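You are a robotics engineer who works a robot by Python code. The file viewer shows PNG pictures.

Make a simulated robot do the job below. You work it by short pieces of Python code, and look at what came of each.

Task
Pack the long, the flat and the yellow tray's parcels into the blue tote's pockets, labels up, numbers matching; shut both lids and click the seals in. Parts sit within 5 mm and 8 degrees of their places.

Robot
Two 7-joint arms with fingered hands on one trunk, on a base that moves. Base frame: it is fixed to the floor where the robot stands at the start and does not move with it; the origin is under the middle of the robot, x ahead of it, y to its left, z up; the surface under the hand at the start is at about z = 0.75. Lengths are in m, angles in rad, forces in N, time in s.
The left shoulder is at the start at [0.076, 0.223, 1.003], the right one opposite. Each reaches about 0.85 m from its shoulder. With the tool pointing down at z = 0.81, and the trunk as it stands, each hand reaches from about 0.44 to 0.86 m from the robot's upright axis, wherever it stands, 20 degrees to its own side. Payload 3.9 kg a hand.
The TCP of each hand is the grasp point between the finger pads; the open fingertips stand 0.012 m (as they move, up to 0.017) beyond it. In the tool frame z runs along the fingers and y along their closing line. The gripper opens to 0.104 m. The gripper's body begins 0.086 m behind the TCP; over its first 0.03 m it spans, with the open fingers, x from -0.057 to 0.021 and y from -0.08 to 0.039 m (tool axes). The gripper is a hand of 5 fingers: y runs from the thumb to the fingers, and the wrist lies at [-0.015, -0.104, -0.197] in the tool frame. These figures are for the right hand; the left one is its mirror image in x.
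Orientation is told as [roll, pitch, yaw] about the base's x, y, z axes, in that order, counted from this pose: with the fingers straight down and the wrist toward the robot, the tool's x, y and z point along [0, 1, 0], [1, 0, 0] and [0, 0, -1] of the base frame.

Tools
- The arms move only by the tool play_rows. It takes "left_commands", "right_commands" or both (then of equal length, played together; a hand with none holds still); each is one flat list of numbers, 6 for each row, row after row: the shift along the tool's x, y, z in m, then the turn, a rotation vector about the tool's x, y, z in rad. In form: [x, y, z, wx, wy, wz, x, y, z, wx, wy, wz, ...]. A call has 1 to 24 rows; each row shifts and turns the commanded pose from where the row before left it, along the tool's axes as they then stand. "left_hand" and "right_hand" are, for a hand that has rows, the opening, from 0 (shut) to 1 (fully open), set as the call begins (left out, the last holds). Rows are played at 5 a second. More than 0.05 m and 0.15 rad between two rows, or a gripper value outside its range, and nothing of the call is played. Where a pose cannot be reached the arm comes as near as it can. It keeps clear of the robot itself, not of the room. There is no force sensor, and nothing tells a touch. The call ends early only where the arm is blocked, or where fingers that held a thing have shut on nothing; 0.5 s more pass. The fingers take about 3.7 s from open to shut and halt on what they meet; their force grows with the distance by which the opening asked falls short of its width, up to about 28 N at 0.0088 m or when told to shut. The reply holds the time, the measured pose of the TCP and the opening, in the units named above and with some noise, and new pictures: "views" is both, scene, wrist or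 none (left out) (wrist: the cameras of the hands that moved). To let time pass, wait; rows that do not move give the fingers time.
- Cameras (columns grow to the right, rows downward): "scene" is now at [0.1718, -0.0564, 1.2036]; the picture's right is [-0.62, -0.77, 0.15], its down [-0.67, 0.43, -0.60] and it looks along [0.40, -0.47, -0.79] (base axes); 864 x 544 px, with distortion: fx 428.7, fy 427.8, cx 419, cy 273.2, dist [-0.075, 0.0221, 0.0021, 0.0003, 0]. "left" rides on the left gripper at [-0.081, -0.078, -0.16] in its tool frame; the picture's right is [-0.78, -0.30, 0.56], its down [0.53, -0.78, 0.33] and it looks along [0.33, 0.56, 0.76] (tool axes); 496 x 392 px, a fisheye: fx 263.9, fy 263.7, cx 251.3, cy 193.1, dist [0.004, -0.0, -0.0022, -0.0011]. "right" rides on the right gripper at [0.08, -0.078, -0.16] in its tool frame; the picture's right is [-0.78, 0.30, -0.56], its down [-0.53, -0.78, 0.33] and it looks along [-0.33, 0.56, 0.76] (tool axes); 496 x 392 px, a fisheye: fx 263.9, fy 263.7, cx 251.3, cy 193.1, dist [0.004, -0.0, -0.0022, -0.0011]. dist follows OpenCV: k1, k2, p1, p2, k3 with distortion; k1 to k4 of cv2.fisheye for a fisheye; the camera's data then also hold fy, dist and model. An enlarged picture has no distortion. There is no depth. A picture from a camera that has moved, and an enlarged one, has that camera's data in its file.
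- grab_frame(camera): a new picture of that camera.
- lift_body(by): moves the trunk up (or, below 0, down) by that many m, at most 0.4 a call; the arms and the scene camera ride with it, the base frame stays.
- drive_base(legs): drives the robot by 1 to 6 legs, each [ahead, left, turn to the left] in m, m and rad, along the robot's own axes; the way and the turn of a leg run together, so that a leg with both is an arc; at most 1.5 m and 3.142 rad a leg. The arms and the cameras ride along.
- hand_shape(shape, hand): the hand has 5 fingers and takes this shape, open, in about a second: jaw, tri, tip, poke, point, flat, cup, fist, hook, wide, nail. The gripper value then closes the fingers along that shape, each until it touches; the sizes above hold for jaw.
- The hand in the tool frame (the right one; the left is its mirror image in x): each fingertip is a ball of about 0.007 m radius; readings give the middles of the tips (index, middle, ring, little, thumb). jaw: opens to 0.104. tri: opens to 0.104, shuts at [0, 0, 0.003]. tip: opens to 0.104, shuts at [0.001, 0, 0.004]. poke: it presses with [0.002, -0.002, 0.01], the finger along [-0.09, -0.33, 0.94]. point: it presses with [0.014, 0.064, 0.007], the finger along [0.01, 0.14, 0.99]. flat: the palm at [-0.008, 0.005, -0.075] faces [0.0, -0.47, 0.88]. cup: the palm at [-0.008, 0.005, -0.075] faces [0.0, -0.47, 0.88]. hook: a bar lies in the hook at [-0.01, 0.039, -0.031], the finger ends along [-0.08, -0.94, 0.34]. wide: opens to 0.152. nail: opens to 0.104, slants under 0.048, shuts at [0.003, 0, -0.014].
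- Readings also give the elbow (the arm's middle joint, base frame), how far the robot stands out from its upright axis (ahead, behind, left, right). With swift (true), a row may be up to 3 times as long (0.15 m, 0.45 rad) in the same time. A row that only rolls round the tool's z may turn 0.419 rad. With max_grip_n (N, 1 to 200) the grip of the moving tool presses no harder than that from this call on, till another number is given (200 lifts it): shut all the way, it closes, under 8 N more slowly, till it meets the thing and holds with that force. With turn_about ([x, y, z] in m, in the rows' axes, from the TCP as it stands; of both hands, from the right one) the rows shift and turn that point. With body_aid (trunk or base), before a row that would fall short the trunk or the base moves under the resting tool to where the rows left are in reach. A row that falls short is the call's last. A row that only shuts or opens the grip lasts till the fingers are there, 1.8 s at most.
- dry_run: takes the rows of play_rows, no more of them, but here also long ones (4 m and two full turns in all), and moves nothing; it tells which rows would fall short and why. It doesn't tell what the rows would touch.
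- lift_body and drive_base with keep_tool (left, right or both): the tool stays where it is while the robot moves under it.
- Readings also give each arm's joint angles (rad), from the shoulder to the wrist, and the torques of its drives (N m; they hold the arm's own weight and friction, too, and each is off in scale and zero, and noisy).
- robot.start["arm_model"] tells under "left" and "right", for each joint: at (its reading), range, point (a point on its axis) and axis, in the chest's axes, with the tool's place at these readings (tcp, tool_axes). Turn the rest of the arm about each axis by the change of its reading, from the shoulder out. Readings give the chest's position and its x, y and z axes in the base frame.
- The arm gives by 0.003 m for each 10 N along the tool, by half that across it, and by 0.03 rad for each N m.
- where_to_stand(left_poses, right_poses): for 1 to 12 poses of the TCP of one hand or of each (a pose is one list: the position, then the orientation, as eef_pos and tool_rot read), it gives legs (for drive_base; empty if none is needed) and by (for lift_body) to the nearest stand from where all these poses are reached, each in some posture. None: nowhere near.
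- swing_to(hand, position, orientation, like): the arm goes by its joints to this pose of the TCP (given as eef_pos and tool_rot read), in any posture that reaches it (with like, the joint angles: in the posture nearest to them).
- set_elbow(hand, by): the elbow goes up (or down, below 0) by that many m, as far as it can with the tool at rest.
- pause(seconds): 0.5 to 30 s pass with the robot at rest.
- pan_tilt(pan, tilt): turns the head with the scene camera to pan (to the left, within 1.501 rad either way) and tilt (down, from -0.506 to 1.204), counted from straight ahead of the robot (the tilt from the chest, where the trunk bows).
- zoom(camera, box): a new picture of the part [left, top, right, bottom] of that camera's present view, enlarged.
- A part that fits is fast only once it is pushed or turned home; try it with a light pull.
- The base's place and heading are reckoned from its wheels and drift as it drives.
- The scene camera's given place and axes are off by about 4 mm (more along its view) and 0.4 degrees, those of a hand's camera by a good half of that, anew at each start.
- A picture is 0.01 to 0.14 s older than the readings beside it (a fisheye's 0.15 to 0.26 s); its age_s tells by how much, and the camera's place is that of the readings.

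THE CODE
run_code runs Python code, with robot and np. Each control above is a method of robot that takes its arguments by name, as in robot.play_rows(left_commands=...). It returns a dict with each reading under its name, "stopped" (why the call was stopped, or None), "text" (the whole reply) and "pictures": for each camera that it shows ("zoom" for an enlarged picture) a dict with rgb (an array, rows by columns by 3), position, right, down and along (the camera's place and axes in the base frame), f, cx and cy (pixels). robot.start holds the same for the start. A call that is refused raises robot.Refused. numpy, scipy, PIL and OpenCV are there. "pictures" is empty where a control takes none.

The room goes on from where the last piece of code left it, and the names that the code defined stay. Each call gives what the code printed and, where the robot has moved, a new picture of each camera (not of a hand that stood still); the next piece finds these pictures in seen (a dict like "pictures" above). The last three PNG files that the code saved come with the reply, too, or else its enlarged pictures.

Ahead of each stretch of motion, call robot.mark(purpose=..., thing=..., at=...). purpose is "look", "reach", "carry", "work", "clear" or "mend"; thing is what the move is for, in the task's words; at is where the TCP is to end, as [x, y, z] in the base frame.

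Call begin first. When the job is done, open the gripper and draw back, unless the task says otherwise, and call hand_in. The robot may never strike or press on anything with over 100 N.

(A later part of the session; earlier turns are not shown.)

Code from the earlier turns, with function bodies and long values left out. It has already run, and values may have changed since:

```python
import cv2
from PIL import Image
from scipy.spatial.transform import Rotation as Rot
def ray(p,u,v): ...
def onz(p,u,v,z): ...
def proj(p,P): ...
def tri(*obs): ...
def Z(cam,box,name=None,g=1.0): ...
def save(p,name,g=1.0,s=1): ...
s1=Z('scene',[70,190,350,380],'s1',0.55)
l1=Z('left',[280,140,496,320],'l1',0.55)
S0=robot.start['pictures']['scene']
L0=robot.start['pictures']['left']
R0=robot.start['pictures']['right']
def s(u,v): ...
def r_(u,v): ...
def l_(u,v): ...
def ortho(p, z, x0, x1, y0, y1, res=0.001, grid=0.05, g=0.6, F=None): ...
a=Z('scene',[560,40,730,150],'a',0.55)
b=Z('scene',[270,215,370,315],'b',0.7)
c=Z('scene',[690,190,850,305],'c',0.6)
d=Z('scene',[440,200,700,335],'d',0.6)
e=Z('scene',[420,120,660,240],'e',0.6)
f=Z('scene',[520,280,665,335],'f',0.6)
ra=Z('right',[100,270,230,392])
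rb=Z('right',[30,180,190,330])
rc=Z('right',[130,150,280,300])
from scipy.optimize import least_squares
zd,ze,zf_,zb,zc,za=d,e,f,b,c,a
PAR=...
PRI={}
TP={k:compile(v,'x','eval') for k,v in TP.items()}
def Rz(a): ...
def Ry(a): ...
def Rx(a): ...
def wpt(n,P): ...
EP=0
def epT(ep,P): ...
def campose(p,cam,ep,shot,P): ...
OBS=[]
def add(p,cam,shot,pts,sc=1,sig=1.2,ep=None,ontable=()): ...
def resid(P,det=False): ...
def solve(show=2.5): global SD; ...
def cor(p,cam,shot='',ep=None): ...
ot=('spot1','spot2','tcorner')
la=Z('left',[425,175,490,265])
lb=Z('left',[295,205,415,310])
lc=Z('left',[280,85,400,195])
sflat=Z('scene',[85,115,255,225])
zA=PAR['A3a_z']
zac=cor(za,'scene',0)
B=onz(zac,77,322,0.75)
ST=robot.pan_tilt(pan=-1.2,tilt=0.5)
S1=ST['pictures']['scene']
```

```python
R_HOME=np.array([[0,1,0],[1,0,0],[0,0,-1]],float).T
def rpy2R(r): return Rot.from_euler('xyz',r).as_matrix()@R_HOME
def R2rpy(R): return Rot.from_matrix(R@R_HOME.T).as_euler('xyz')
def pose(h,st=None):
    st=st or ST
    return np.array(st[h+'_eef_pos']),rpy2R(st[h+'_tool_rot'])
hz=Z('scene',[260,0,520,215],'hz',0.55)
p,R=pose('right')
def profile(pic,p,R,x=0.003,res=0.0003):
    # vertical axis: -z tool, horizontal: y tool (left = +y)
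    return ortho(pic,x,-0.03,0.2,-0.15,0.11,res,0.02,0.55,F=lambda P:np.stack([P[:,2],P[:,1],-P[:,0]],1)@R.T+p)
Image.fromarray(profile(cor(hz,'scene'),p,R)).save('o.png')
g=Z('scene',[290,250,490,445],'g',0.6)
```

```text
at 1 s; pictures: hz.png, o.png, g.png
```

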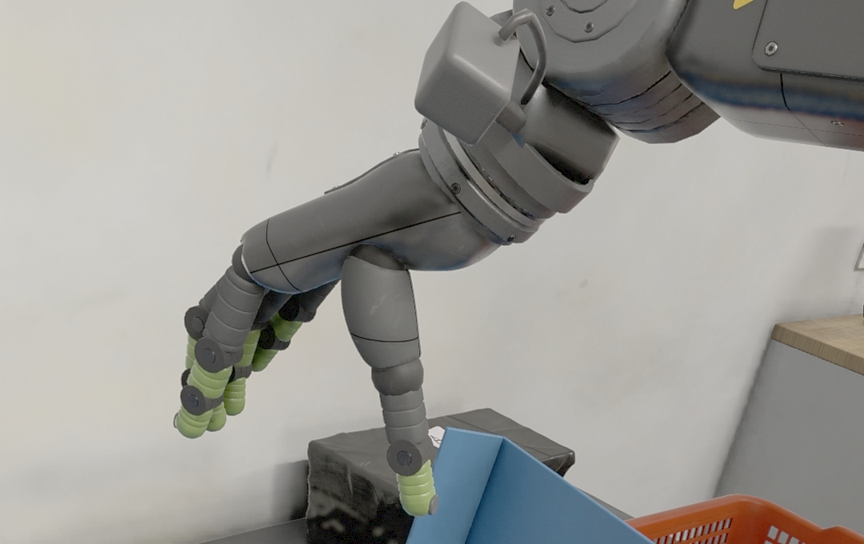

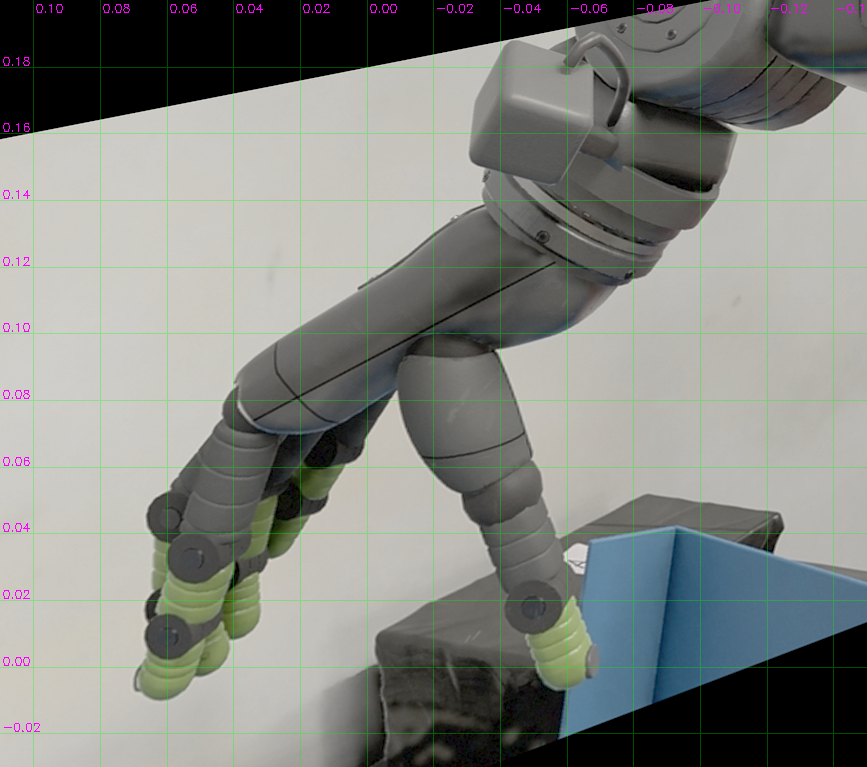

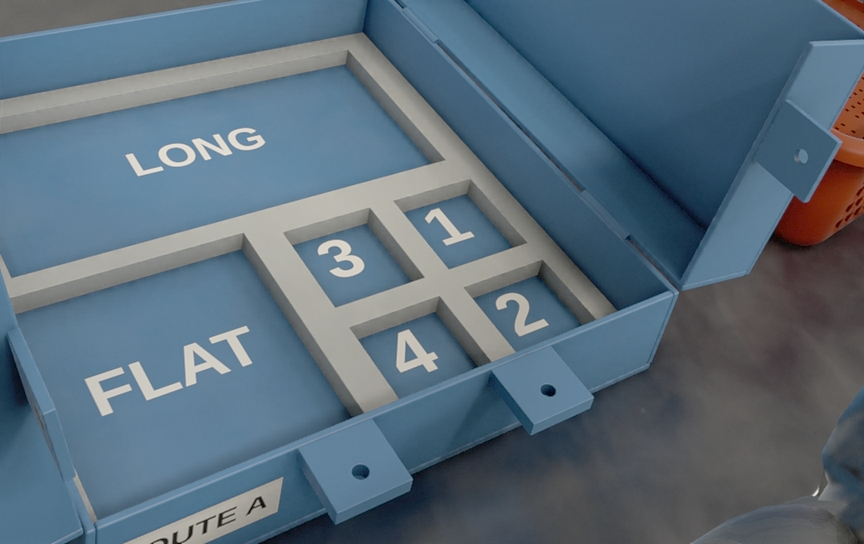

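```python
add(g,'scene',1,dict(longBR=(346,51),longFR=(446,160),innerBR=(362,32),flatBR=(243,234),p3BL=(283,233),p3BR=(370,208),p3FR=(424,279),p3FL=(336,307),p1BL=(392,201),p1BR=(470,180),p1FR=(527,243),p1FL=(448,269),p4BL=(350,327),p4BR=(439,296),p2BL=(463,287),p2BR=(542,260),holeL=(361,472),holeR=(548,390),tabLFL=(336,513),tabLFR=(412,476),tabRFL=(531,424),tabRFR=(593,395),rimFR=(670,292)))
solve()
AM=robot.start['arm_model']
def _rod(a,t):
    K=np.array([[0,-a[2],a[1]],[a[2],0,-a[0]],[-a[1],a[0],0]]);return np.eye(3)+np.sin(t)*K+(1-np.cos(t))*K@K
for h in AM:
    m=AM[h]
    for k in('at','range','point','axis','tcp','tool_axes'): m[k]=np.array(m[k],float)
    m['axis']/=np.linalg.norm(m['axis'],axis=1)[:,None]
    U,_,V=np.linalg.svd(m['tool_axes'].T);m['R0']=U@V
def fk(h,q,full=False):
    m=AM[h];R=np.eye(3);t=np.zeros(3);ps=[];ax=[]
    for i in range(7):
        ps.append(R@m['point'][i]+t);ax.append(R@m['axis'][i])
        Ri=_rod(m['axis'][i],q[i]-m['at'][i]);t=R@(m['point'][i]-Ri@m['point'][i])+t;R=R@Ri
    p=R@m['tcp']+t;Rt=R@m['R0']
    if not full: return p,Rt
    ps=np.array(ps);ax=np.array(ax)
    return p,Rt,np.vstack([np.cross(ax,p-ps).T,ax.T]),ps
def chest(st=None):
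    st=st or ST;U,_,V=np.linalg.svd(np.array(st['chest axes']).T);return np.array(st['chest position']),U@V
def chest_at(x,y,a,c=(0.038,0,1.0123),pitch=0.2358): return Rz(a)@np.array(c)+[x,y,0],Rz(a)@Ry(pitch)
def logR(R): return cv2.Rodrigues(R)[0].ravel()
def ik(h,p,R,q0,C=None,it=60,center=0.05):
    c,Rc=C or chest();pt=Rc.T@(np.array(p)-c);Rt=Rc.T@R;q=np.array(q0,float);lo,hi=AM[h]['range'].T;mid=(lo+hi)/2;hw=(hi-lo)/2
    for k in range(it):
        pp,RR,J,ps=fk(h,q,True);e=np.r_[pt-pp,0.3*logR(Rt@RR.T)];J=J.copy();J[3:]*=0.3
        Jp=J.T@np.linalg.inv(J@J.T+2e-4*np.eye(6));dq=Jp@e
        if k<it-6: dq+=(np.eye(7)-Jp@J)@(-center*4*((q-mid)/hw)**5)
        n=np.abs(dq).max();q=np.clip(q+dq*min(1,0.3/max(n,1e-9)),lo,hi)
    pp,RR,J,ps=fk(h,q,True)
    return q,np.linalg.norm(np.r_[pt-pp,0.3*logR(Rt@RR.T)]),np.minimum(q-lo,hi-q).min(),ps@Rc.T+c
def ikall(h,p,R,C=None,n=16):
    rs=np.random.RandomState(0);lo,hi=AM[h]['range'].T;out=[]
    for i in range(n):
        q,e,mg,ps=ik(h,p,R,lo+(hi-lo)*rs.rand(7),C,70,0.1)
        if e<0.002 and not any(np.abs(q-o[0]).max()<0.5 for o in out): out.append((q.round(2),round(mg,2),ps[3].round(2)))
    return out
def T(u,v,z): return Rz(PAR['tyaw'])@np.array([u,v,z])+[PAR['tx'],PAR['ty'],0]
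def Tinv(p): return Rz(-PAR['tyaw'])@(np.array(p)-[PAR['tx'],PAR['ty'],0])
S0c=cor(S0,'scene',0);S1c=cor(S1,'scene',1)
e1=onz(S0c,320,542,0.75);e2=onz(S1c,637,294,0.75);print('front edge',e1,e2)
TA=np.arctan2(-(e1-e2)[0],(e1-e2)[1]);print('table yaw',TA)
def AL(p): return Rz(-TA)@np.array(p)
def W(a,l,z=0): return Rz(TA)@np.array([a,l,z])
print(AL(e1),AL(e2),'back',AL(onz(S0c,57,130,0.75)),AL(onz(cor(za,'scene',0),10,277,0.75)))
for n,o in dict(lidRfront=[(cor(zc,'scene',0),771,129)],lidRfronttip=[(cor(zc,'scene',0),606,87)],lidRlow=[(cor(zc,'scene',0),205,500)],lidRhinge=[(cor(zc,'scene',0),64,484)],lidLtop=[(S0c,407,201.5)],lidLtip=[(S0c,470,196)],lidLlow=[(S0c,412,301)]).items():
    o_,d_=ray(*o[0]);ot_=Tinv(o_);dt=Rz(-PAR['tyaw'])@d_;print(n,ot_+dt*(-0.163-ot_[0])/dt[0])
print(robot.where_to_stand(right_poses=[[0.494,-1.02,0.84,0,0,-0.31],[0.494,-1.02,0.95,0,0,-0.31],[0.438,-0.578,0.845,0,0,-0.57],[0.438,-0.578,1.08,0,0,-0.57]]))
for l in(-0.4,-0.5,-0.6):
  for a_ in (0,0.03):
    C=chest_at(*W(a_,l)[:2],TA)
    print(l,a_)
    for P_,y in(([0.494,-1.02,0.84],-0.31),([0.494,-1.02,0.95],-0.31),([0.438,-0.578,0.845],-0.57)):
        print('  ',ikall('right',P_,rpy2R([0,0,y]),C,8))
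```

```text
rms mm 0.51 []
scene [ 2.2409  1.4709  5.5345  2.6061 -3.5269  7.1549]
left [-1.4728  0.5439 -1.7284 -1.7652 -0.5147  0.6627]
right [ 0.9433  0.6386 -2.5486 -0.1568  1.2034  0.1845]
front edge [ 0.2156 -0.0641  0.75  ] [-0.1428 -1.0831  0.75  ]
table yaw -0.33817958463564074
[0.2247 0.011  0.75  ] [ 0.2247 -1.0691  0.75  ] back [0.8971 0.2888 0.75  ] [ 0.8944 -0.6588  0.75  ]
lidRfront [-0.163  -0.2397  0.9534]
lidRfronttip [-0.163  -0.18    0.9648]
lidRlow [-0.163  -0.2148  0.8005]
lidRhinge [-0.163  -0.1596  0.8101]
lidLtop [-0.163   0.2374  0.9531]
lidLtip [-0.163   0.1847  0.9614]
lidLlow [-0.163   0.2134  0.8017]
{'stopped': None, 'text': 'legs: [[0.075, -0.375, 0.0]]\nby: 0.1', 'legs': [[0.075, -0.375, 0.0]], 'by': 0.1, 'pictures': {}}
-0.4 0
   []
   []
   [(array([ 2.08,  0.21, -1.82,  1.52, -1.94,  1.39, -1.53]), np.float64(0.61), array([ 0.15, -0.76,  1.09])), (array([ 1.93,  0.23, -1.61,  1.52,  1.04, -1.54,  1.54]), np.float64(0.47), array([ 0.15, -0.77,  1.04]))]
-0.4 0.03
   [(array([1.88, 0.14, 1.66, 0.36, 1.81, 1.05, 2.52]), np.float64(0.33), array([ 0.17, -0.79,  1.03])), (array([ 1.7 ,  0.4 , -0.47,  0.36,  0.68, -1.16, -0.27]), np.float64(0.33), array([ 0.14, -0.83,  0.99])), (array([ 1.76,  0.17,  1.02,  0.36, -0.7 , -1.16, -0.55]), np.float64(0.33), array([ 0.17, -0.8 ,  1.  ]))]
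   []
   [(array([ 2.11,  0.23, -1.83,  1.64, -1.94,  1.42, -1.44]), np.float64(0.59), array([ 0.17, -0.78,  1.1 ])), (array([ 1.96,  0.25, -1.64,  1.65,  1.08, -1.56,  1.63]), np.float64(0.45), array([ 0.17, -0.79,  1.05]))]
-0.5 0
   [(array([1.86, 0.09, 1.59, 0.13, 1.71, 0.99, 2.85]), np.float64(0.09), array([ 0.12, -0.86,  1.02])), (array([ 1.81,  0.19, -0.63,  0.13,  0.73, -1.04, -0.16]), np.float64(0.09), array([ 0.12, -0.86,  1.02])), (array([ 1.82,  0.1 ,  0.89,  0.13, -0.73, -1.04, -0.27]), np.float64(0.09), array([ 0.12, -0.86,  1.02]))]
   []
   [(array([ 2.06, -0.09, -1.8 ,  1.22, -1.9 ,  1.41, -1.54]), np.float64(0.31), array([ 0.15, -0.76,  1.08])), (array([ 1.94, -0.08, -1.63,  1.22,  1.07, -1.53,  1.55]), np.float64(0.32), array([ 0.15, -0.77,  1.05]))]
-0.5 0.03
   [(array([ 1.87,  0.51, -1.59,  0.73, -1.68,  0.98, -2.91]), np.float64(0.09), array([ 0.09, -0.95,  1.02])), (array([ 1.91, -0.19,  1.73,  0.73,  1.78,  1.03,  2.47]), np.float64(0.22), array([ 0.18, -0.78,  1.04])), (array([ 1.63,  0.43, -0.84,  0.73,  0.88, -1.21,  0.12]), np.float64(0.69), array([ 0.1 , -0.93,  0.96])), (array([ 1.55, -0.  ,  0.49,  0.73, -0.29, -1.35, -0.35]), np.float64(0.4), array([ 0.16, -0.83,  0.94]))]
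   [(array([ 2.06, -0.09,  1.63,  0.52,  1.71,  1.19,  2.65]), np.float64(0.31), array([ 0.16, -0.81,  1.08])), (array([ 1.9 ,  0.36, -0.96,  0.52,  1.  , -1.31,  0.05]), np.float64(0.49), array([ 0.12, -0.91,  1.04])), (array([ 1.88, -0.03,  0.85,  0.52, -0.7 , -1.37, -0.38]), np.float64(0.37), array([ 0.17, -0.83,  1.04]))]
   [(array([ 2.09, -0.07, -1.81,  1.36, -1.88,  1.44, -1.44]), np.float64(0.33), array([ 0.17, -0.78,  1.09])), (array([ 1.99, -0.05, -1.67,  1.36,  1.13, -1.54,  1.66]), np.float64(0.35), array([ 0.18, -0.79,  1.06]))]
-0.6 0
   [(array([ 1.86,  0.18, -1.59,  0.39, -1.68,  0.99, -2.92]), np.float64(0.08), array([ 0.09, -0.94,  1.02])), (array([ 1.86, -0.2 ,  1.6 ,  0.39,  1.7 ,  0.99,  2.87]), np.float64(0.13), array([ 0.12, -0.87,  1.02])), (array([ 1.74,  0.14, -0.92,  0.39,  0.85, -1.11,  0.16]), np.float64(0.36), array([ 0.1 , -0.94,  1.  ])), (array([ 1.68, -0.08,  0.39,  0.39, -0.34, -1.17, -0.11]), np.float64(0.32), array([ 0.11, -0.89,  0.98]))]
   []
   []
-0.6 0.03
   [(array([ 1.9 ,  0.37, -1.66,  0.8 , -1.75,  1.  , -2.66]), np.float64(0.34), array([ 0.09, -1.01,  1.03])), (array([ 1.92, -0.39,  1.72,  0.8 ,  1.73,  0.99,  2.62]), np.float64(0.01), array([ 0.15, -0.81,  1.04])), (array([ 1.68,  0.33, -1.06,  0.8 ,  0.92, -1.21,  0.37]), np.float64(0.73), array([ 0.09, -1.  ,  0.97])), (array([ 1.49,  0.1 , -0.28,  0.8 ,  0.26, -1.38,  0.1 ]), np.float64(0.5), array([ 0.12, -0.94,  0.92]))]
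   [(array([ 2.05,  0.29, -1.59,  0.62, -1.68,  1.17, -2.81]), np.float64(0.19), array([ 0.09, -0.98,  1.08])), (array([ 2.06, -0.31,  1.62,  0.63,  1.68,  1.17,  2.77]), np.float64(0.09), array([ 0.14, -0.84,  1.08])), (array([ 1.74, -0.04,  0.12,  0.63, -0.1 , -1.49, -0.06]), np.float64(0.36), array([ 0.14, -0.91,  1.  ]))]
   [(array([ 1.92, -0.4 , -1.6 ,  0.9 ,  1.05, -1.55,  1.53]), np.float64(0.0), array([ 0.15, -0.77,  1.04]))]
at 1 s; pictures: scene
```

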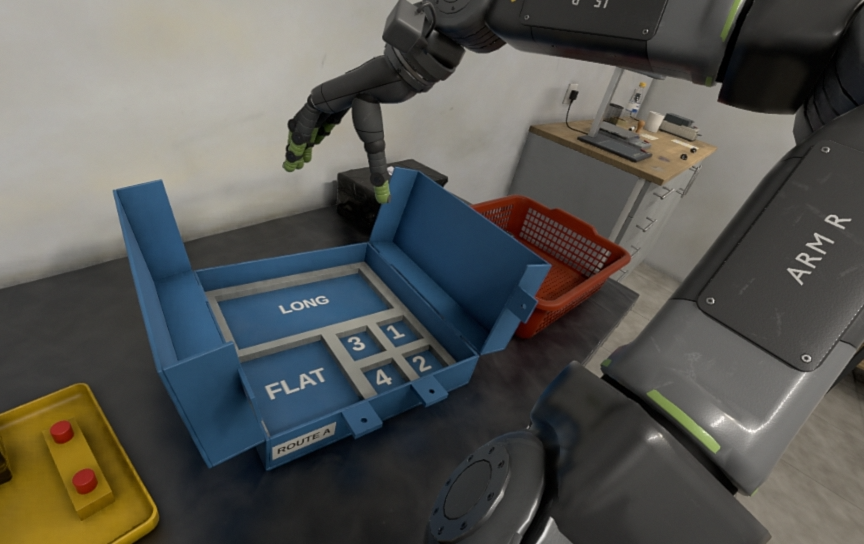

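```python
robot.mark(purpose='look',thing='table edge',at=[0.365,-0.4956,1.0346])
ST=robot.pan_tilt(pan=-0.2,tilt=1.2)
S2=ST['pictures']['scene'];save(S2,'S2',0.6,2)
print(S2['position'],S2['along'])
```

```text
[ 0.1548 -0.0134  1.1735] [ 0.1284 -0.0703 -0.9892]
at 3 s; pictures: scene, S2.png
```

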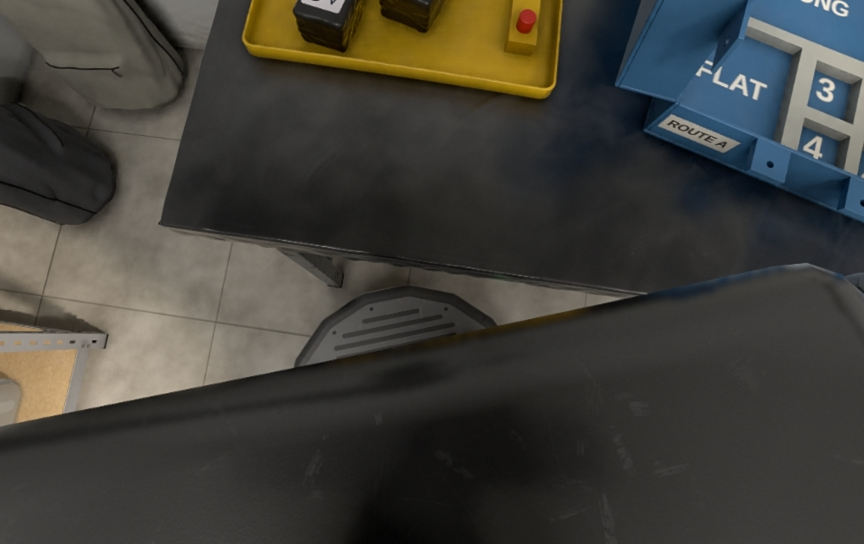

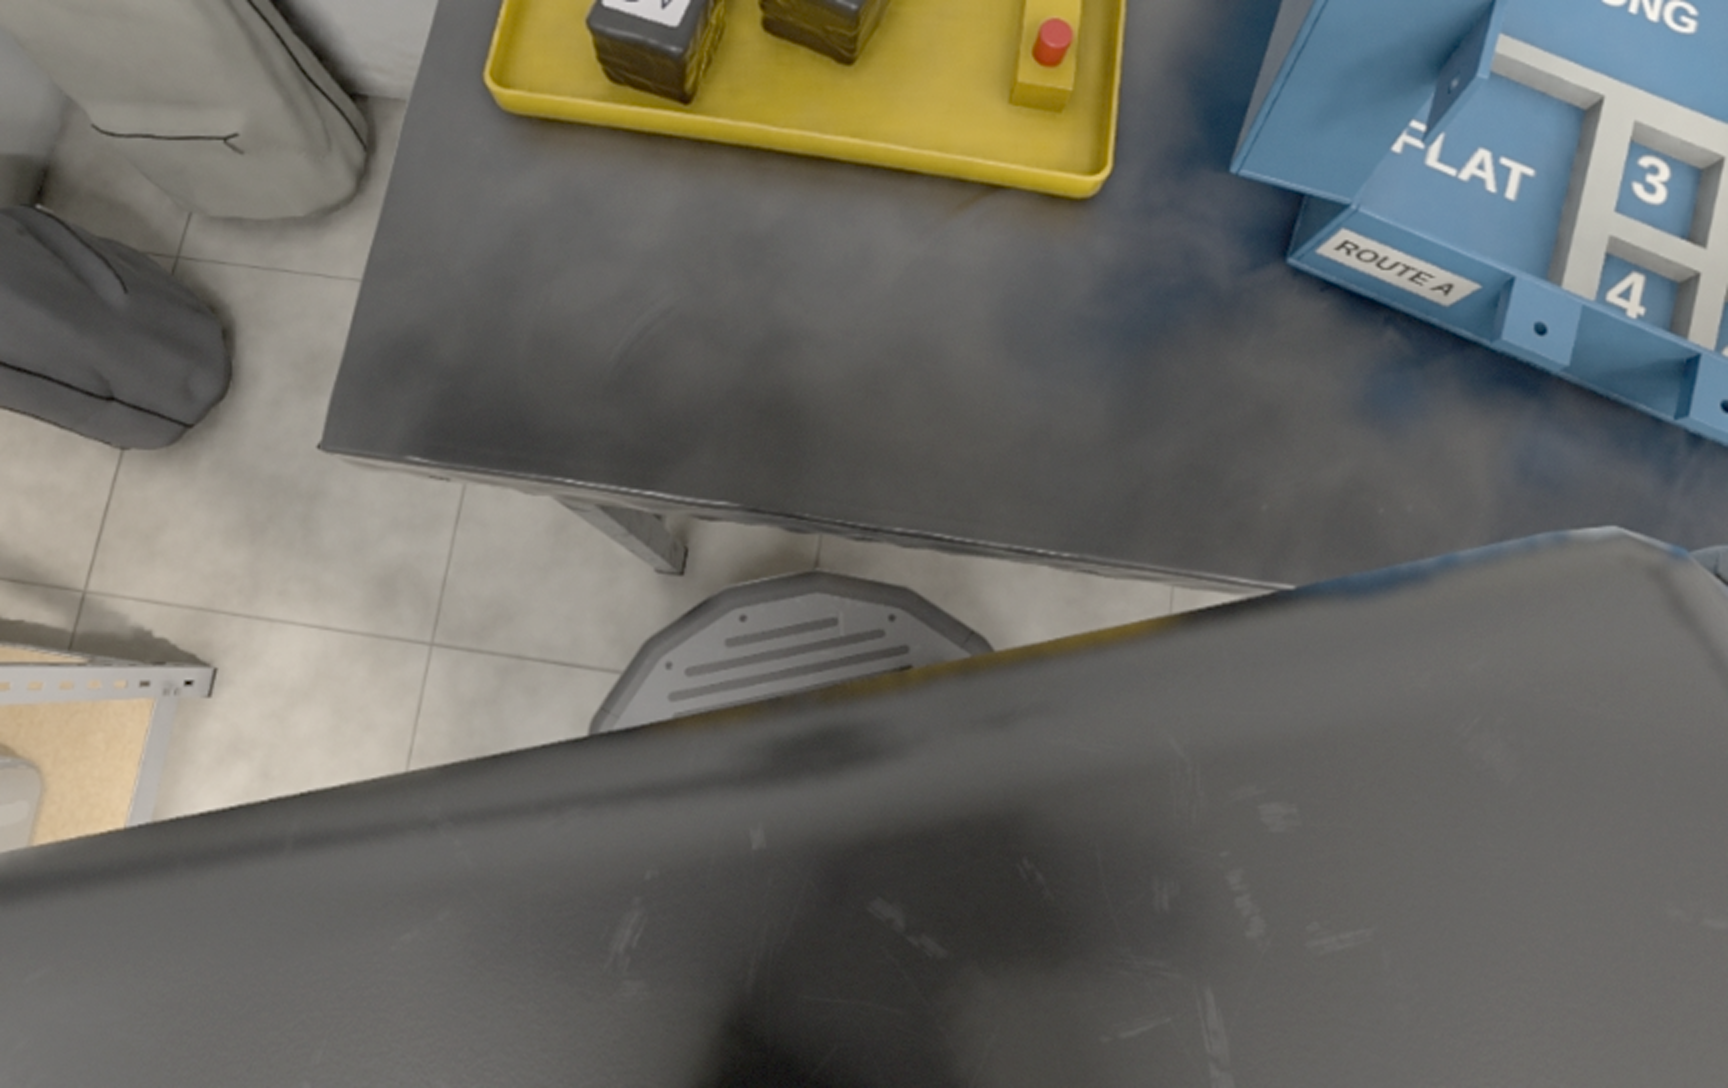

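```python
h1=Z('scene',[240,215,440,320],'h1',0.6);h2=Z('scene',[420,240,660,340],'h2',0.6)
S2c=cor(S2,'scene')
print('leg foot',AL(onz(S2c,341,286,0)),AL(onz(S2c,343,274,0)),'edge',AL(onz(S2c,500,274,0.75)))
for z in(0.1,0.2,0.3): print(z,[onz(S2c,u/2,v/2,z)[:2] for u,v in[(590,730),(645,642),(722,590),(815,571),(908,588),(985,640)]])
print([onz(S2c,420,343,z) for z in(1.1,0.75)])
```

```text
leg foot [0.2579 0.2188 0.    ] [0.2914 0.2188 0.    ] edge [ 0.2228 -0.0522  0.75  ]
0.1 [array([0.133 , 0.2534]), array([0.2252, 0.1692]), array([0.2701, 0.0643]), array([ 0.2708, -0.0539]), array([ 0.227 , -0.1641]), array([ 0.1439, -0.2454])]
0.2 [array([0.1349, 0.2282]), array([0.2185, 0.1519]), array([0.2592, 0.0569]), array([ 0.2599, -0.0503]), array([ 0.2201, -0.1502]), array([ 0.1448, -0.2239])]
0.3 [array([0.1368, 0.203 ]), array([0.2118, 0.1345]), array([0.2483, 0.0494]), array([ 0.2489, -0.0468]), array([ 0.2132, -0.1363]), array([ 0.1458, -0.2024])]
[array([ 0.1518, -0.0183,  1.1   ]), array([ 0.1423, -0.0315,  0.75  ])]
at 3 s; pictures: h1.png, h2.png
```

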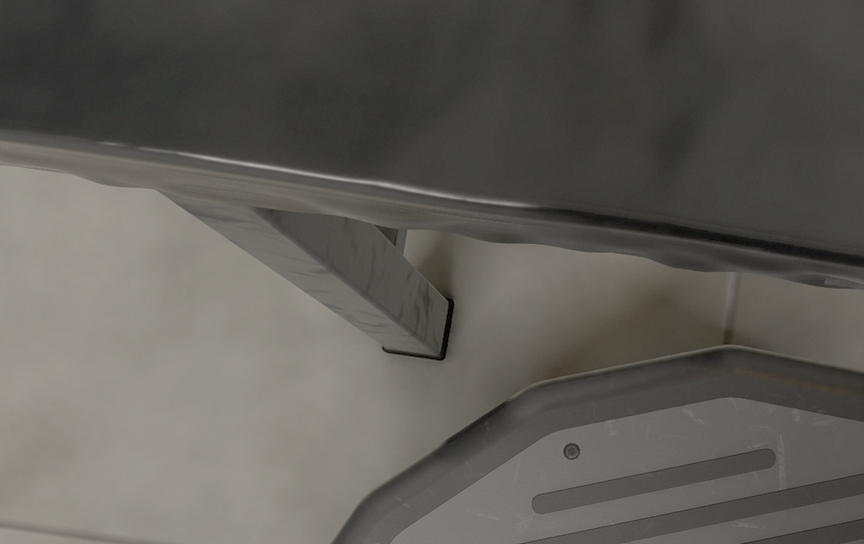

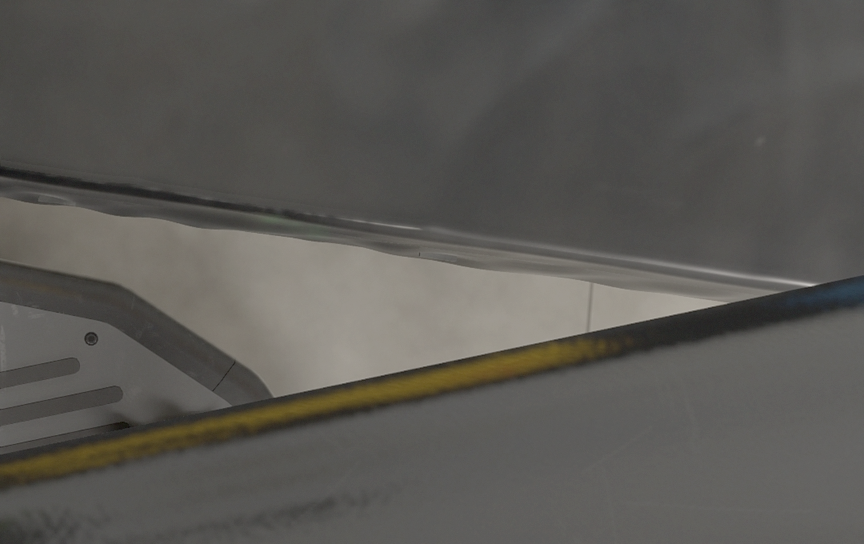

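```python
robot.mark(purpose='reach',thing='long parcel',at=[0.494,-1.02,0.84])
ST=robot.lift_body(by=0.11)
print(ST['text'])
```

```text
clock: 4.9
left_eef_pos: [0.5031, -0.0275, 1.145]
left_tool_rot: [0.005, 0.003, 0.001]
left_gripper_width: 0.1036
left_shape: jaw
left_fingertips: [[-0.0057, 0.0578, 0.0028], [0.0107, 0.0586, 0.004], [0.0278, 0.06, -0.0004], [0.0436, 0.0568, -0.0189], [0.0, -0.0592, 0.002]]
left_joint angles: [1.74, 0.079, -0.962, 1.515, 0.92, -2.009, 1.108]
left_joint torques: [17.68, -0.51, 6.37, 0.12, -0.57, 0.18, 0.01]
left_elbow: [0.3574, 0.2317, 1.1689]
right_eef_pos: [0.3639, -0.4952, 1.1438]
right_tool_rot: [0.003, 0.002, 0.0]
right_gripper_width: 0.1036
right_shape: jaw
right_fingertips: [[0.0058, 0.0583, 0.0033], [-0.011, 0.0595, 0.0039], [-0.0274, 0.0597, 0.0], [-0.0423, 0.0568, -0.0191], [0.0002, -0.0585, 0.0023]]
right_joint angles: [0.353, 2.564, -0.52, 1.796, -0.389, 0.756, 2.716]
right_joint torques: [3.38, 11.05, 3.81, -5.51, 0.27, -0.73, 0.0]
right_elbow: [-0.0221, -0.4074, 1.3899]
trunk travel left (down, up): [-0.244, 0.147]
robot x, y, heading: [0.0005, -0.0007, -0.0]
stands out: [0.58, 0.397, 0.3, 0.562]
chest position: [-0.0061, -0.0025, 1.1283]
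chest axes: [[0.9968, 0.0002, -0.0801], [0.0, 1.0, 0.0021], [0.0801, -0.002, 0.9968]]
head pan, tilt: [-0.201, 1.199]
at 5 s; pictures: scene, right, left
```

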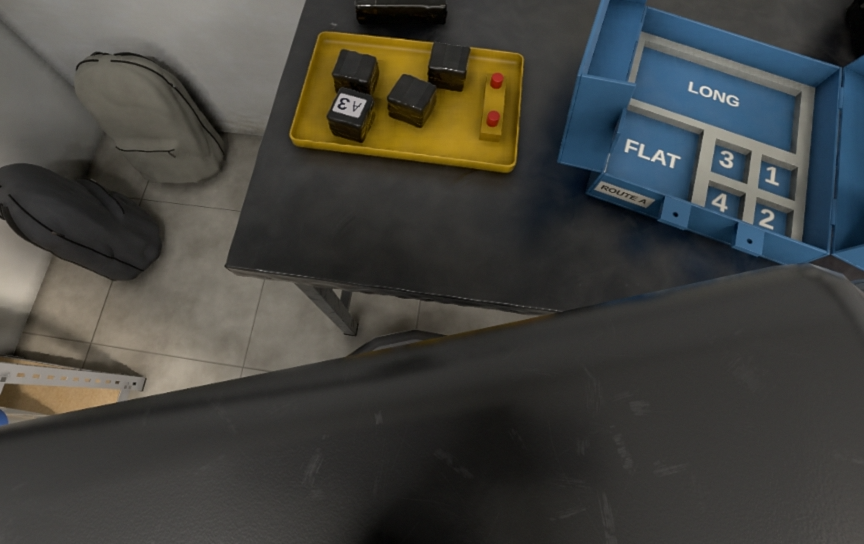

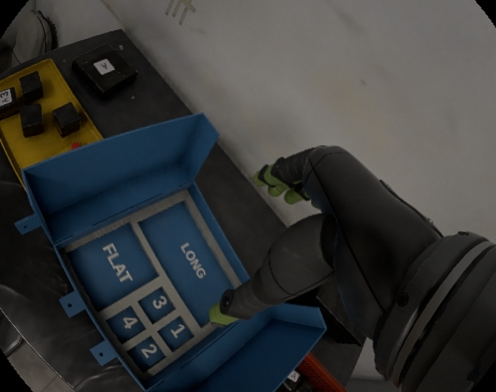

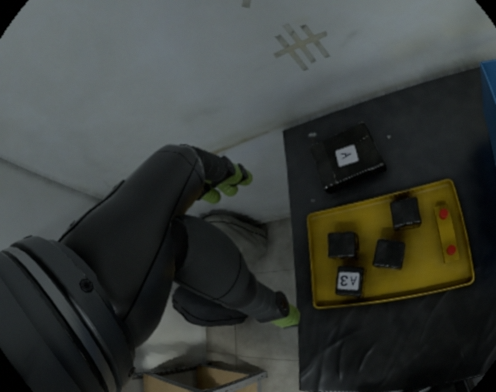

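```python
S3,R3,L3=seen['scene'],seen['right'],seen['left']
g3=Z('scene',[590,20,850,265],'g3',0.6)
r3=Z('right',[50,240,230,385]);save(r3,'r3',0.6,2)
l3=Z('left',[325,200,475,305]);save(l3,'l3',0.6,2)
def chest_at(x,y,a,c=(-0.006,-0.002,1.1283),pitch=0.080): return Rz(a)@np.array(c)+[x,y,0],Rz(a)@Ry(pitch)
qR=np.array([1.6,0.6,-1.0,1.0,0.9,-1.3,0.4])
for l in(-0.42,-0.5,-0.56):
  for a_ in (0.10,0.12):
    C=chest_at(*W(a_,l)[:2],TA)
    print(l,a_)
    for P_,y in(([0.494,-1.02,0.83],-0.31),([0.494,-1.02,0.95],-0.31),(W(0.74,-0.75,1.07),-0.35),([0.438,-0.578,1.07],-0.57),([0.438,-0.578,0.835],-0.57)):
        q,e_,mg,ps=ik('right',P_,rpy2R([0,0,y]),qR,C);print('  ',q.round(2),round(e_,3),round(mg,2),AL(ps[3]).round(2))
```

```text
-0.42 0.1
   [ 1.27  0.59 -0.96  0.74  1.06 -0.94  0.02] 0.0 0.71 [ 0.4  -0.81  1.03]
   [ 1.47  0.64 -1.01  0.82  1.11 -1.15  0.07] 0.0 0.78 [ 0.4  -0.82  1.09]
   [ 1.73  0.8  -1.23  1.24  1.22 -1.38  0.42] 0.0 0.63 [ 0.37 -0.86  1.15]
   [ 2.13  0.18 -1.7   1.6   1.39 -1.55  1.63] 0.0 0.46 [ 0.42 -0.68  1.27]
   [ 1.45  0.2  -1.63  1.66  0.73 -1.59  1.72] 0.0 0.42 [ 0.45 -0.69  1.06]
-0.42 0.12
   [ 1.22  0.68 -0.97  0.91  1.05 -0.96  0.12] 0.0 0.88 [ 0.4  -0.84  1.03]
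   [ 1.44  0.72 -1.03  0.98  1.12 -1.17  0.15] 0.0 0.84 [ 0.41 -0.85  1.08]
   [ 1.74  0.86 -1.25  1.35  1.24 -1.39  0.47] 0.0 0.62 [ 0.38 -0.88  1.15]
   [ 2.16  0.19 -1.71  1.67  1.42 -1.56  1.69] 0.0 0.45 [ 0.44 -0.69  1.28]
   [ 1.47  0.2  -1.67  1.73  0.75 -1.61  1.8 ] 0.0 0.4 [ 0.47 -0.69  1.07]
-0.5 0.1
   [ 1.26  0.54 -1.03  0.91  0.94 -0.98  0.28] 0.0 0.87 [ 0.4  -0.88  1.02]
   [ 1.47  0.58 -1.08  0.97  1.04 -1.18  0.3 ] 0.0 0.83 [ 0.41 -0.89  1.09]
   [ 1.77  0.69 -1.31  1.31  1.2  -1.39  0.61] 0.0 0.61 [ 0.4  -0.92  1.16]
   [ 2.11 -0.06 -1.69  1.36  1.4  -1.57  1.63] 0.0 0.34 [ 0.43 -0.68  1.27]
   [ 1.45 -0.05 -1.62  1.42  0.74 -1.59  1.73] 0.0 0.36 [ 0.45 -0.69  1.06]
-0.5 0.12
   [ 1.22  0.62 -1.04  1.06  0.92 -1.01  0.37] 0.0 1.0 [ 0.41 -0.9   1.02]
   [ 1.45  0.66 -1.1   1.11  1.04 -1.2   0.37] 0.0 0.81 [ 0.42 -0.91  1.08]
   [ 1.78  0.74 -1.33  1.42  1.22 -1.41  0.67] 0.0 0.6 [ 0.4  -0.93  1.17]
   [ 2.14 -0.05 -1.7   1.43  1.44 -1.57  1.69] 0.0 0.35 [ 0.44 -0.69  1.28]
   [ 1.47 -0.04 -1.66  1.49  0.77 -1.62  1.8 ] 0.0 0.36 [ 0.47 -0.69  1.07]
-0.56 0.1
   [ 1.27  0.47 -1.08  0.96  0.86 -1.02  0.43] 0.0 0.87 [ 0.41 -0.92  1.02]
   [ 1.48  0.51 -1.13  1.02  0.99 -1.2   0.44] 0.0 0.8 [ 0.42 -0.93  1.09]
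   [ 1.8   0.58 -1.36  1.32  1.18 -1.41  0.74] 0.0 0.6 [ 0.41 -0.95  1.17]
   [ 2.08 -0.25 -1.65  1.11  1.38 -1.59  1.57] 0.0 0.15 [ 0.42 -0.68  1.25]
   [ 1.42 -0.24 -1.59  1.18  0.71 -1.58  1.68] 0.0 0.16 [ 0.44 -0.69  1.05]
-0.56 0.12
   [ 1.24  0.54 -1.09  1.1   0.84 -1.05  0.51] 0.0 0.94 [ 0.42 -0.94  1.02]
   [ 1.47  0.58 -1.15  1.16  1.   -1.23  0.51] 0.0 0.78 [ 0.43 -0.95  1.08]
   [ 1.82  0.63 -1.39  1.42  1.2  -1.42  0.8 ] 0.0 0.59 [ 0.42 -0.96  1.18]
   [ 2.11 -0.24 -1.67  1.2   1.42 -1.6   1.64] 0.0 0.16 [ 0.43 -0.69  1.26]
   [ 1.43 -0.23 -1.63  1.26  0.74 -1.61  1.74] 0.0 0.17 [ 0.46 -0.69  1.06]
at 5 s; pictures: g3.png, r3.png, l3.png
```

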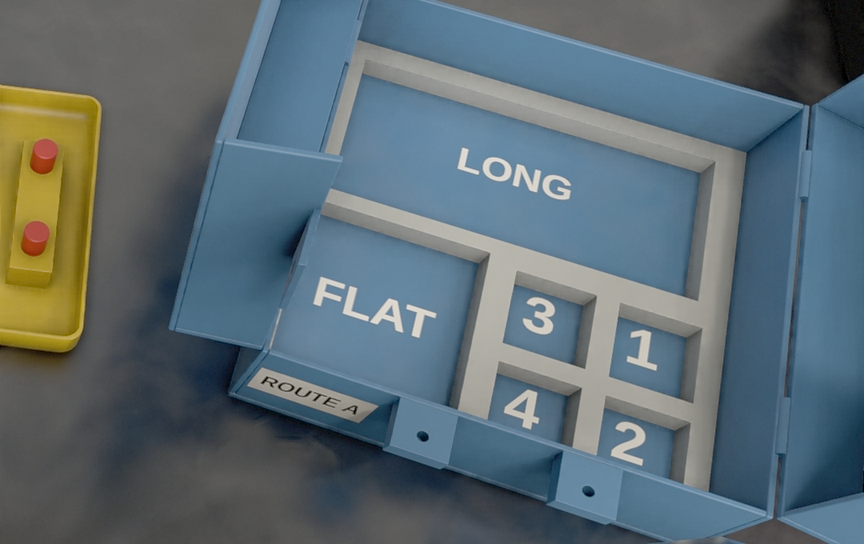

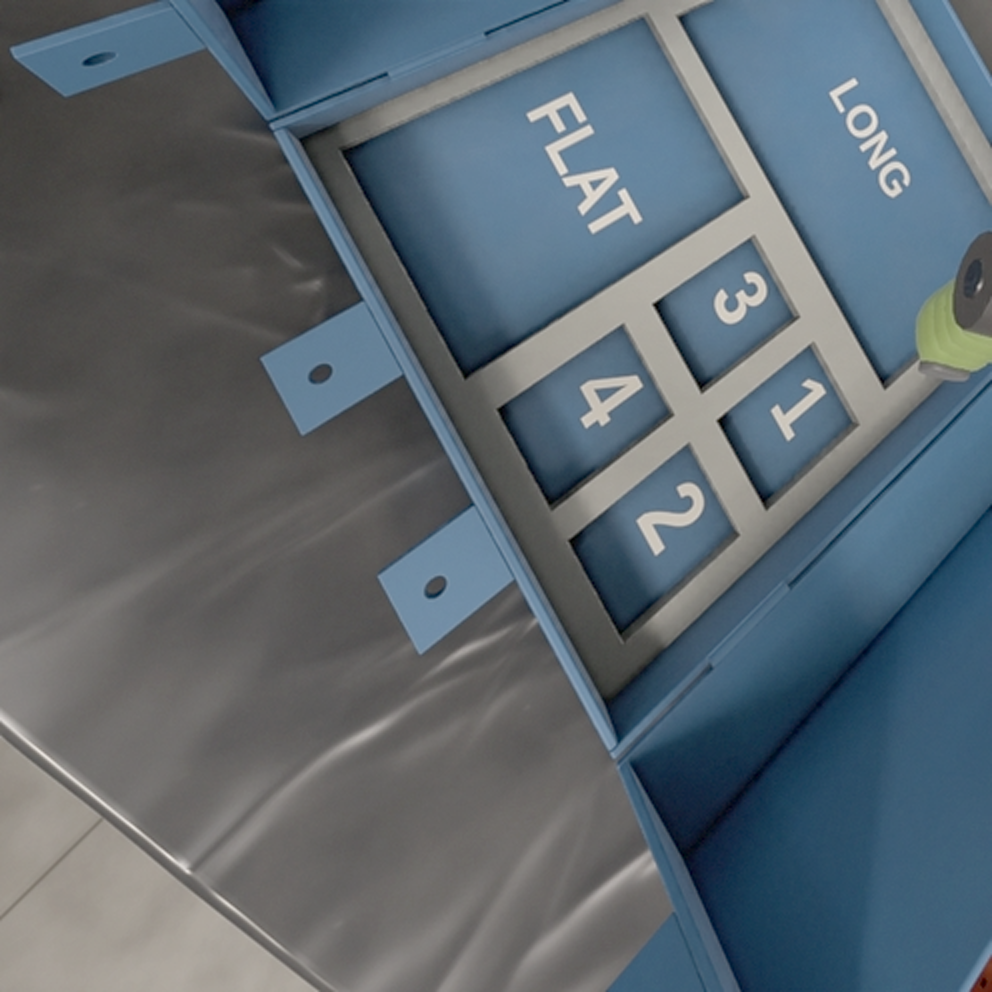

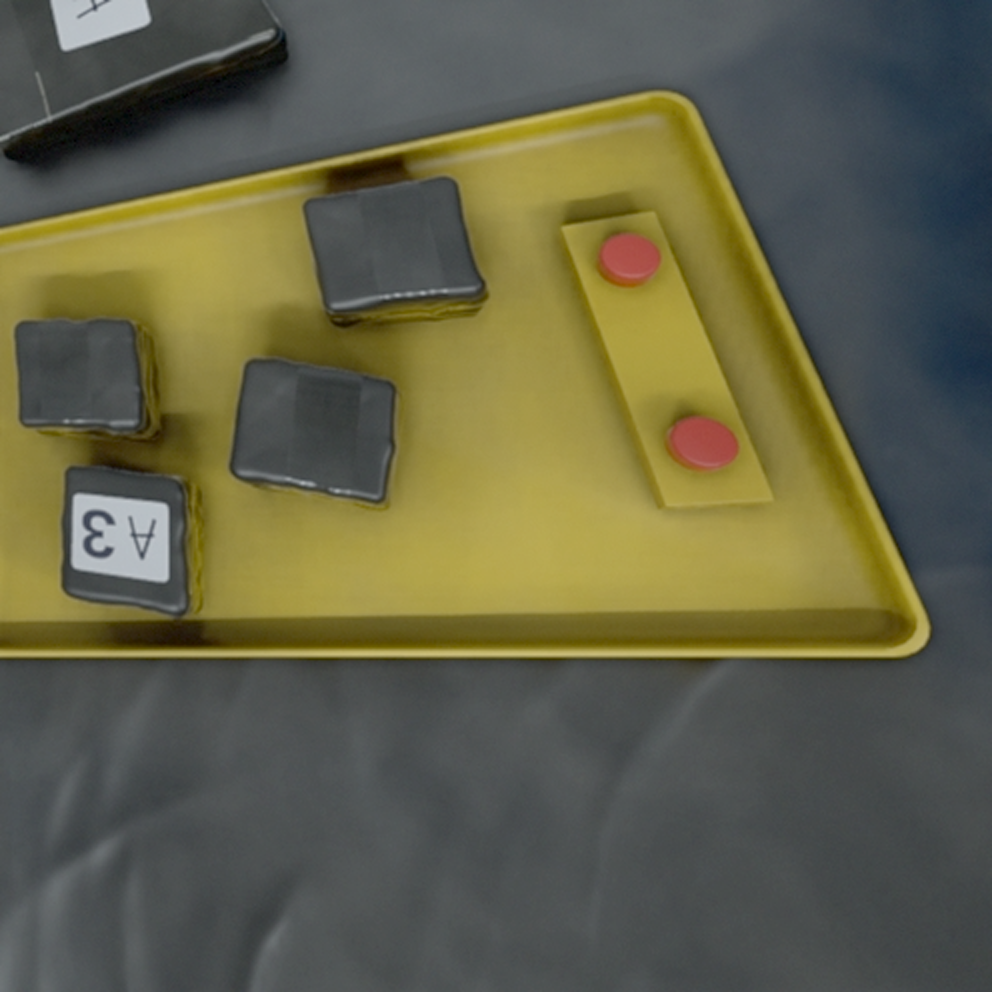

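```python
add(g3,'scene',3,dict(longBL=(364,59),longBR=(716,161),longFR=(698,301),innerBR=(746,153),flatBR=(490,253),p3BL=(517,269),p3BR=(597,295),p3FR=(586,369),p3FL=(502,341),p1BL=(620,302),p1BR=(702,328),p1FR=(693,403),p1FL=(609,376),p4BL=(498,360),p4BR=(582,388),p2BL=(606,395),p2BR=(690,424),holeL=(423,436),holeR=(588,491),seal1=(44,149),seal2=(36,232)))
add(r3,'right',3,dict(flatFL=(341,150),flatFR=(466,379),flatBL=(647,16),flatBR=(749,197),longFL=(678,17),longFR=(885,391),p3BL=(755,235),p3BR=(801,318),p3FR=(701,390),p3FL=(653,301),p1BL=(814,343),p1BR=(859,423),p1FR=(766,508),p1FL=(717,419),p4BL=(625,323),p4BR=(673,414),p4FR=(553,508),p4FL=(497,409),p2BL=(691,442),p2BR=(740,534),p2FR=(624,644),p2FL=(569,540),holeL=(321,373),holeR=(435,587),tabLFL=(260,358),tabLFR=(303,435),tabRFL=(379,577),tabRFR=(421,655)),2,0.8)
add(l3,'left',3,dict(hBL=(562,227),hBR=(655,212),hFL=(665,506),hFR=(773,501),seal1=(631,257),seal2=(704,443),A3a=(72,491),A3b=(169,503),A3c=(170,584),A3d=(70,570),A3tip=(143,560)),2,0.8)
solve()
print({k:round(float(PAR[k]),4) for k in 'tx ty tyaw zf zr zt ztab seal1_z hBL_z A3a_z'.split()})
def drive_to(a_,l,head):
    global ST,EP
    Re,te=epT(EP,PAR);ea=PAR.get(f'e{EP}_a',0)
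    g_=Re.T@(W(a_,l)-te);x,y,th=ST['robot x, y, heading'];dth=head-ea-th
    d_=(Rz(-th)@(g_-[x,y,0]))[:2]
    if abs(dth)>1e-4:
        V=np.array([[np.sin(dth),-(1-np.cos(dth))],[1-np.cos(dth),np.sin(dth)]])/dth;d_=np.linalg.solve(V,d_)
    ST=robot.drive_base(legs=[[float(d_[0]),float(d_[1]),float(dth)]])
    for k,sg in(('x',0.03),('y',0.03),('a',0.05)):
        v=PAR.get(f'e{EP}_{k}',0);PAR[f'e{EP+1}_{k}']=v;PRI[f'e{EP+1}_{k}']=(v,sg)
    EP+=1
    print('stopped',ST['stopped'],ST['robot x, y, heading'])
robot.pan_tilt(pan=-0.3,tilt=0.7)
drive_to(0.10,-0.42,TA)
print(ST['text'])
```

```text
rms mm 0.62 [('right3', 'flatBL', np.float64(2.7))]
scene [ 3.4716  2.0251  4.932   3.2397 -3.104   8.3682]
left [-1.2424  0.8378 -2.6944 -2.4155 -0.0864  0.6745]
right [ 0.5029  0.35   -4.4901  0.7075  2.1266  1.1189]
{'tx': 0.3673, 'ty': -0.5339, 'tyaw': -0.5725, 'zf': 0.77, 'zr': 0.8118, 'zt': 0.8122, 'ztab': 0.7517, 'seal1_z': 0.792, 'hBL_z': 0.7761, 'A3a_z': 0.8027}
stopped None [-0.0468, -0.4343, -0.34]
clock: 9.7
left_eef_pos: [0.4178, -0.6297, 1.145]
left_tool_rot: [0.006, 0.0, -0.34]
left_gripper_width: 0.1036
left_shape: jaw
left_fingertips: [[-0.0057, 0.0578, 0.0028], [0.0107, 0.0586, 0.004], [0.0278, 0.06, -0.0004], [0.0436, 0.0568, -0.0189], [0.0, -0.0592, 0.002]]
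left_joint angles: [1.742, 0.079, -0.962, 1.515, 0.92, -2.011, 1.11]
left_joint torques: [17.33, 0.54, 6.9, 0.32, -0.62, 0.19, 0.05]
left_elbow: [0.3669, -0.3373, 1.166]
right_eef_pos: [0.1322, -1.0255, 1.1429]
right_tool_rot: [0.006, 0.006, -0.342]
right_gripper_width: 0.1036
right_shape: jaw
right_fingertips: [[0.0058, 0.0583, 0.0033], [-0.011, 0.0595, 0.0039], [-0.0274, 0.0597, 0.0], [-0.0423, 0.0568, -0.0191], [0.0002, -0.0585, 0.0023]]
right_joint angles: [0.351, 2.564, -0.518, 1.792, -0.389, 0.761, 2.716]
right_joint torques: [3.56, 11.43, 4.13, -5.25, 0.26, -0.76, 0.0]
right_elbow: [-0.2043, -0.8153, 1.3916]
trunk travel left (down, up): [-0.244, 0.147]
robot x, y, heading: [-0.0468, -0.4343, -0.34]
stands out: [0.579, 0.397, 0.299, 0.563]
chest position: [-0.0535, -0.4382, 1.1277]
chest axes: [[0.9402, -0.3311, -0.0798], [0.3324, 0.9431, 0.0027], [0.0744, -0.0291, 0.9968]]
head pan, tilt: [-0.298, 0.702]
at 10 s; pictures: scene, right, left
```

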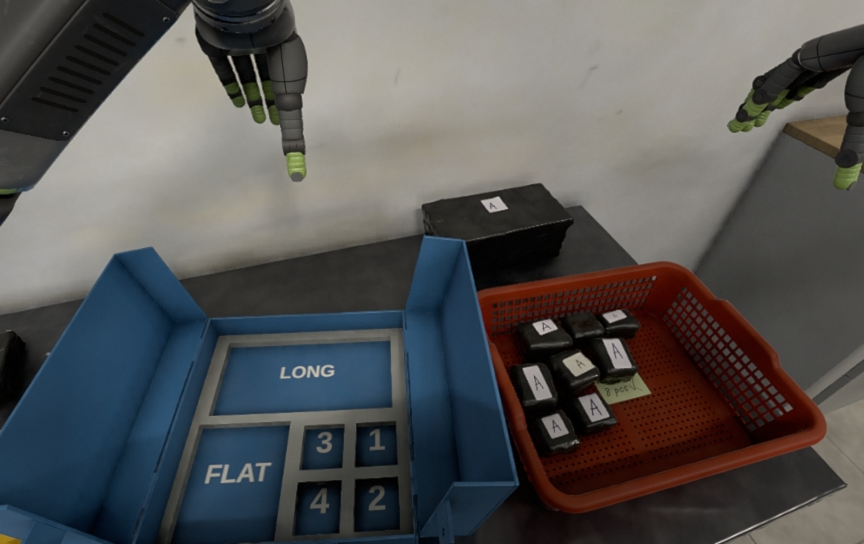

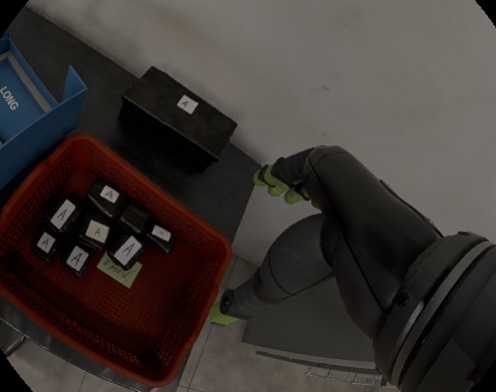

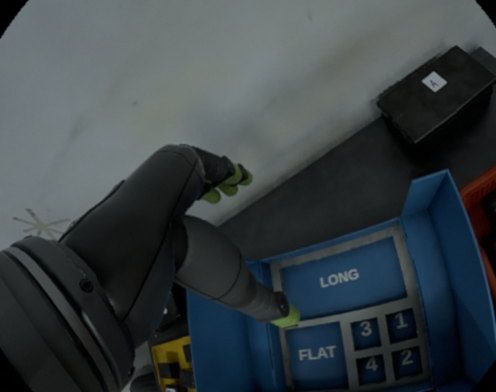

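```python
S4,R4,L4=seen['scene'],seen['right'],seen['left']
g4=Z('scene',[170,310,440,544],'g4',0.6)
l4=Z('left',[265,220,435,392]);
sl4=Z('scene',[410,170,590,295],'sl4',0.5)
rl4=Z('right',[110,55,250,180]);ll4=Z('left',[370,35,496,160])
save(np.hstack([rl4['rgb'],ll4['rgb'],l4['rgb']]),'w4',0.5,1.25)
```

```text
at 10 s; pictures: g4.png, sl4.png, w4.png
```

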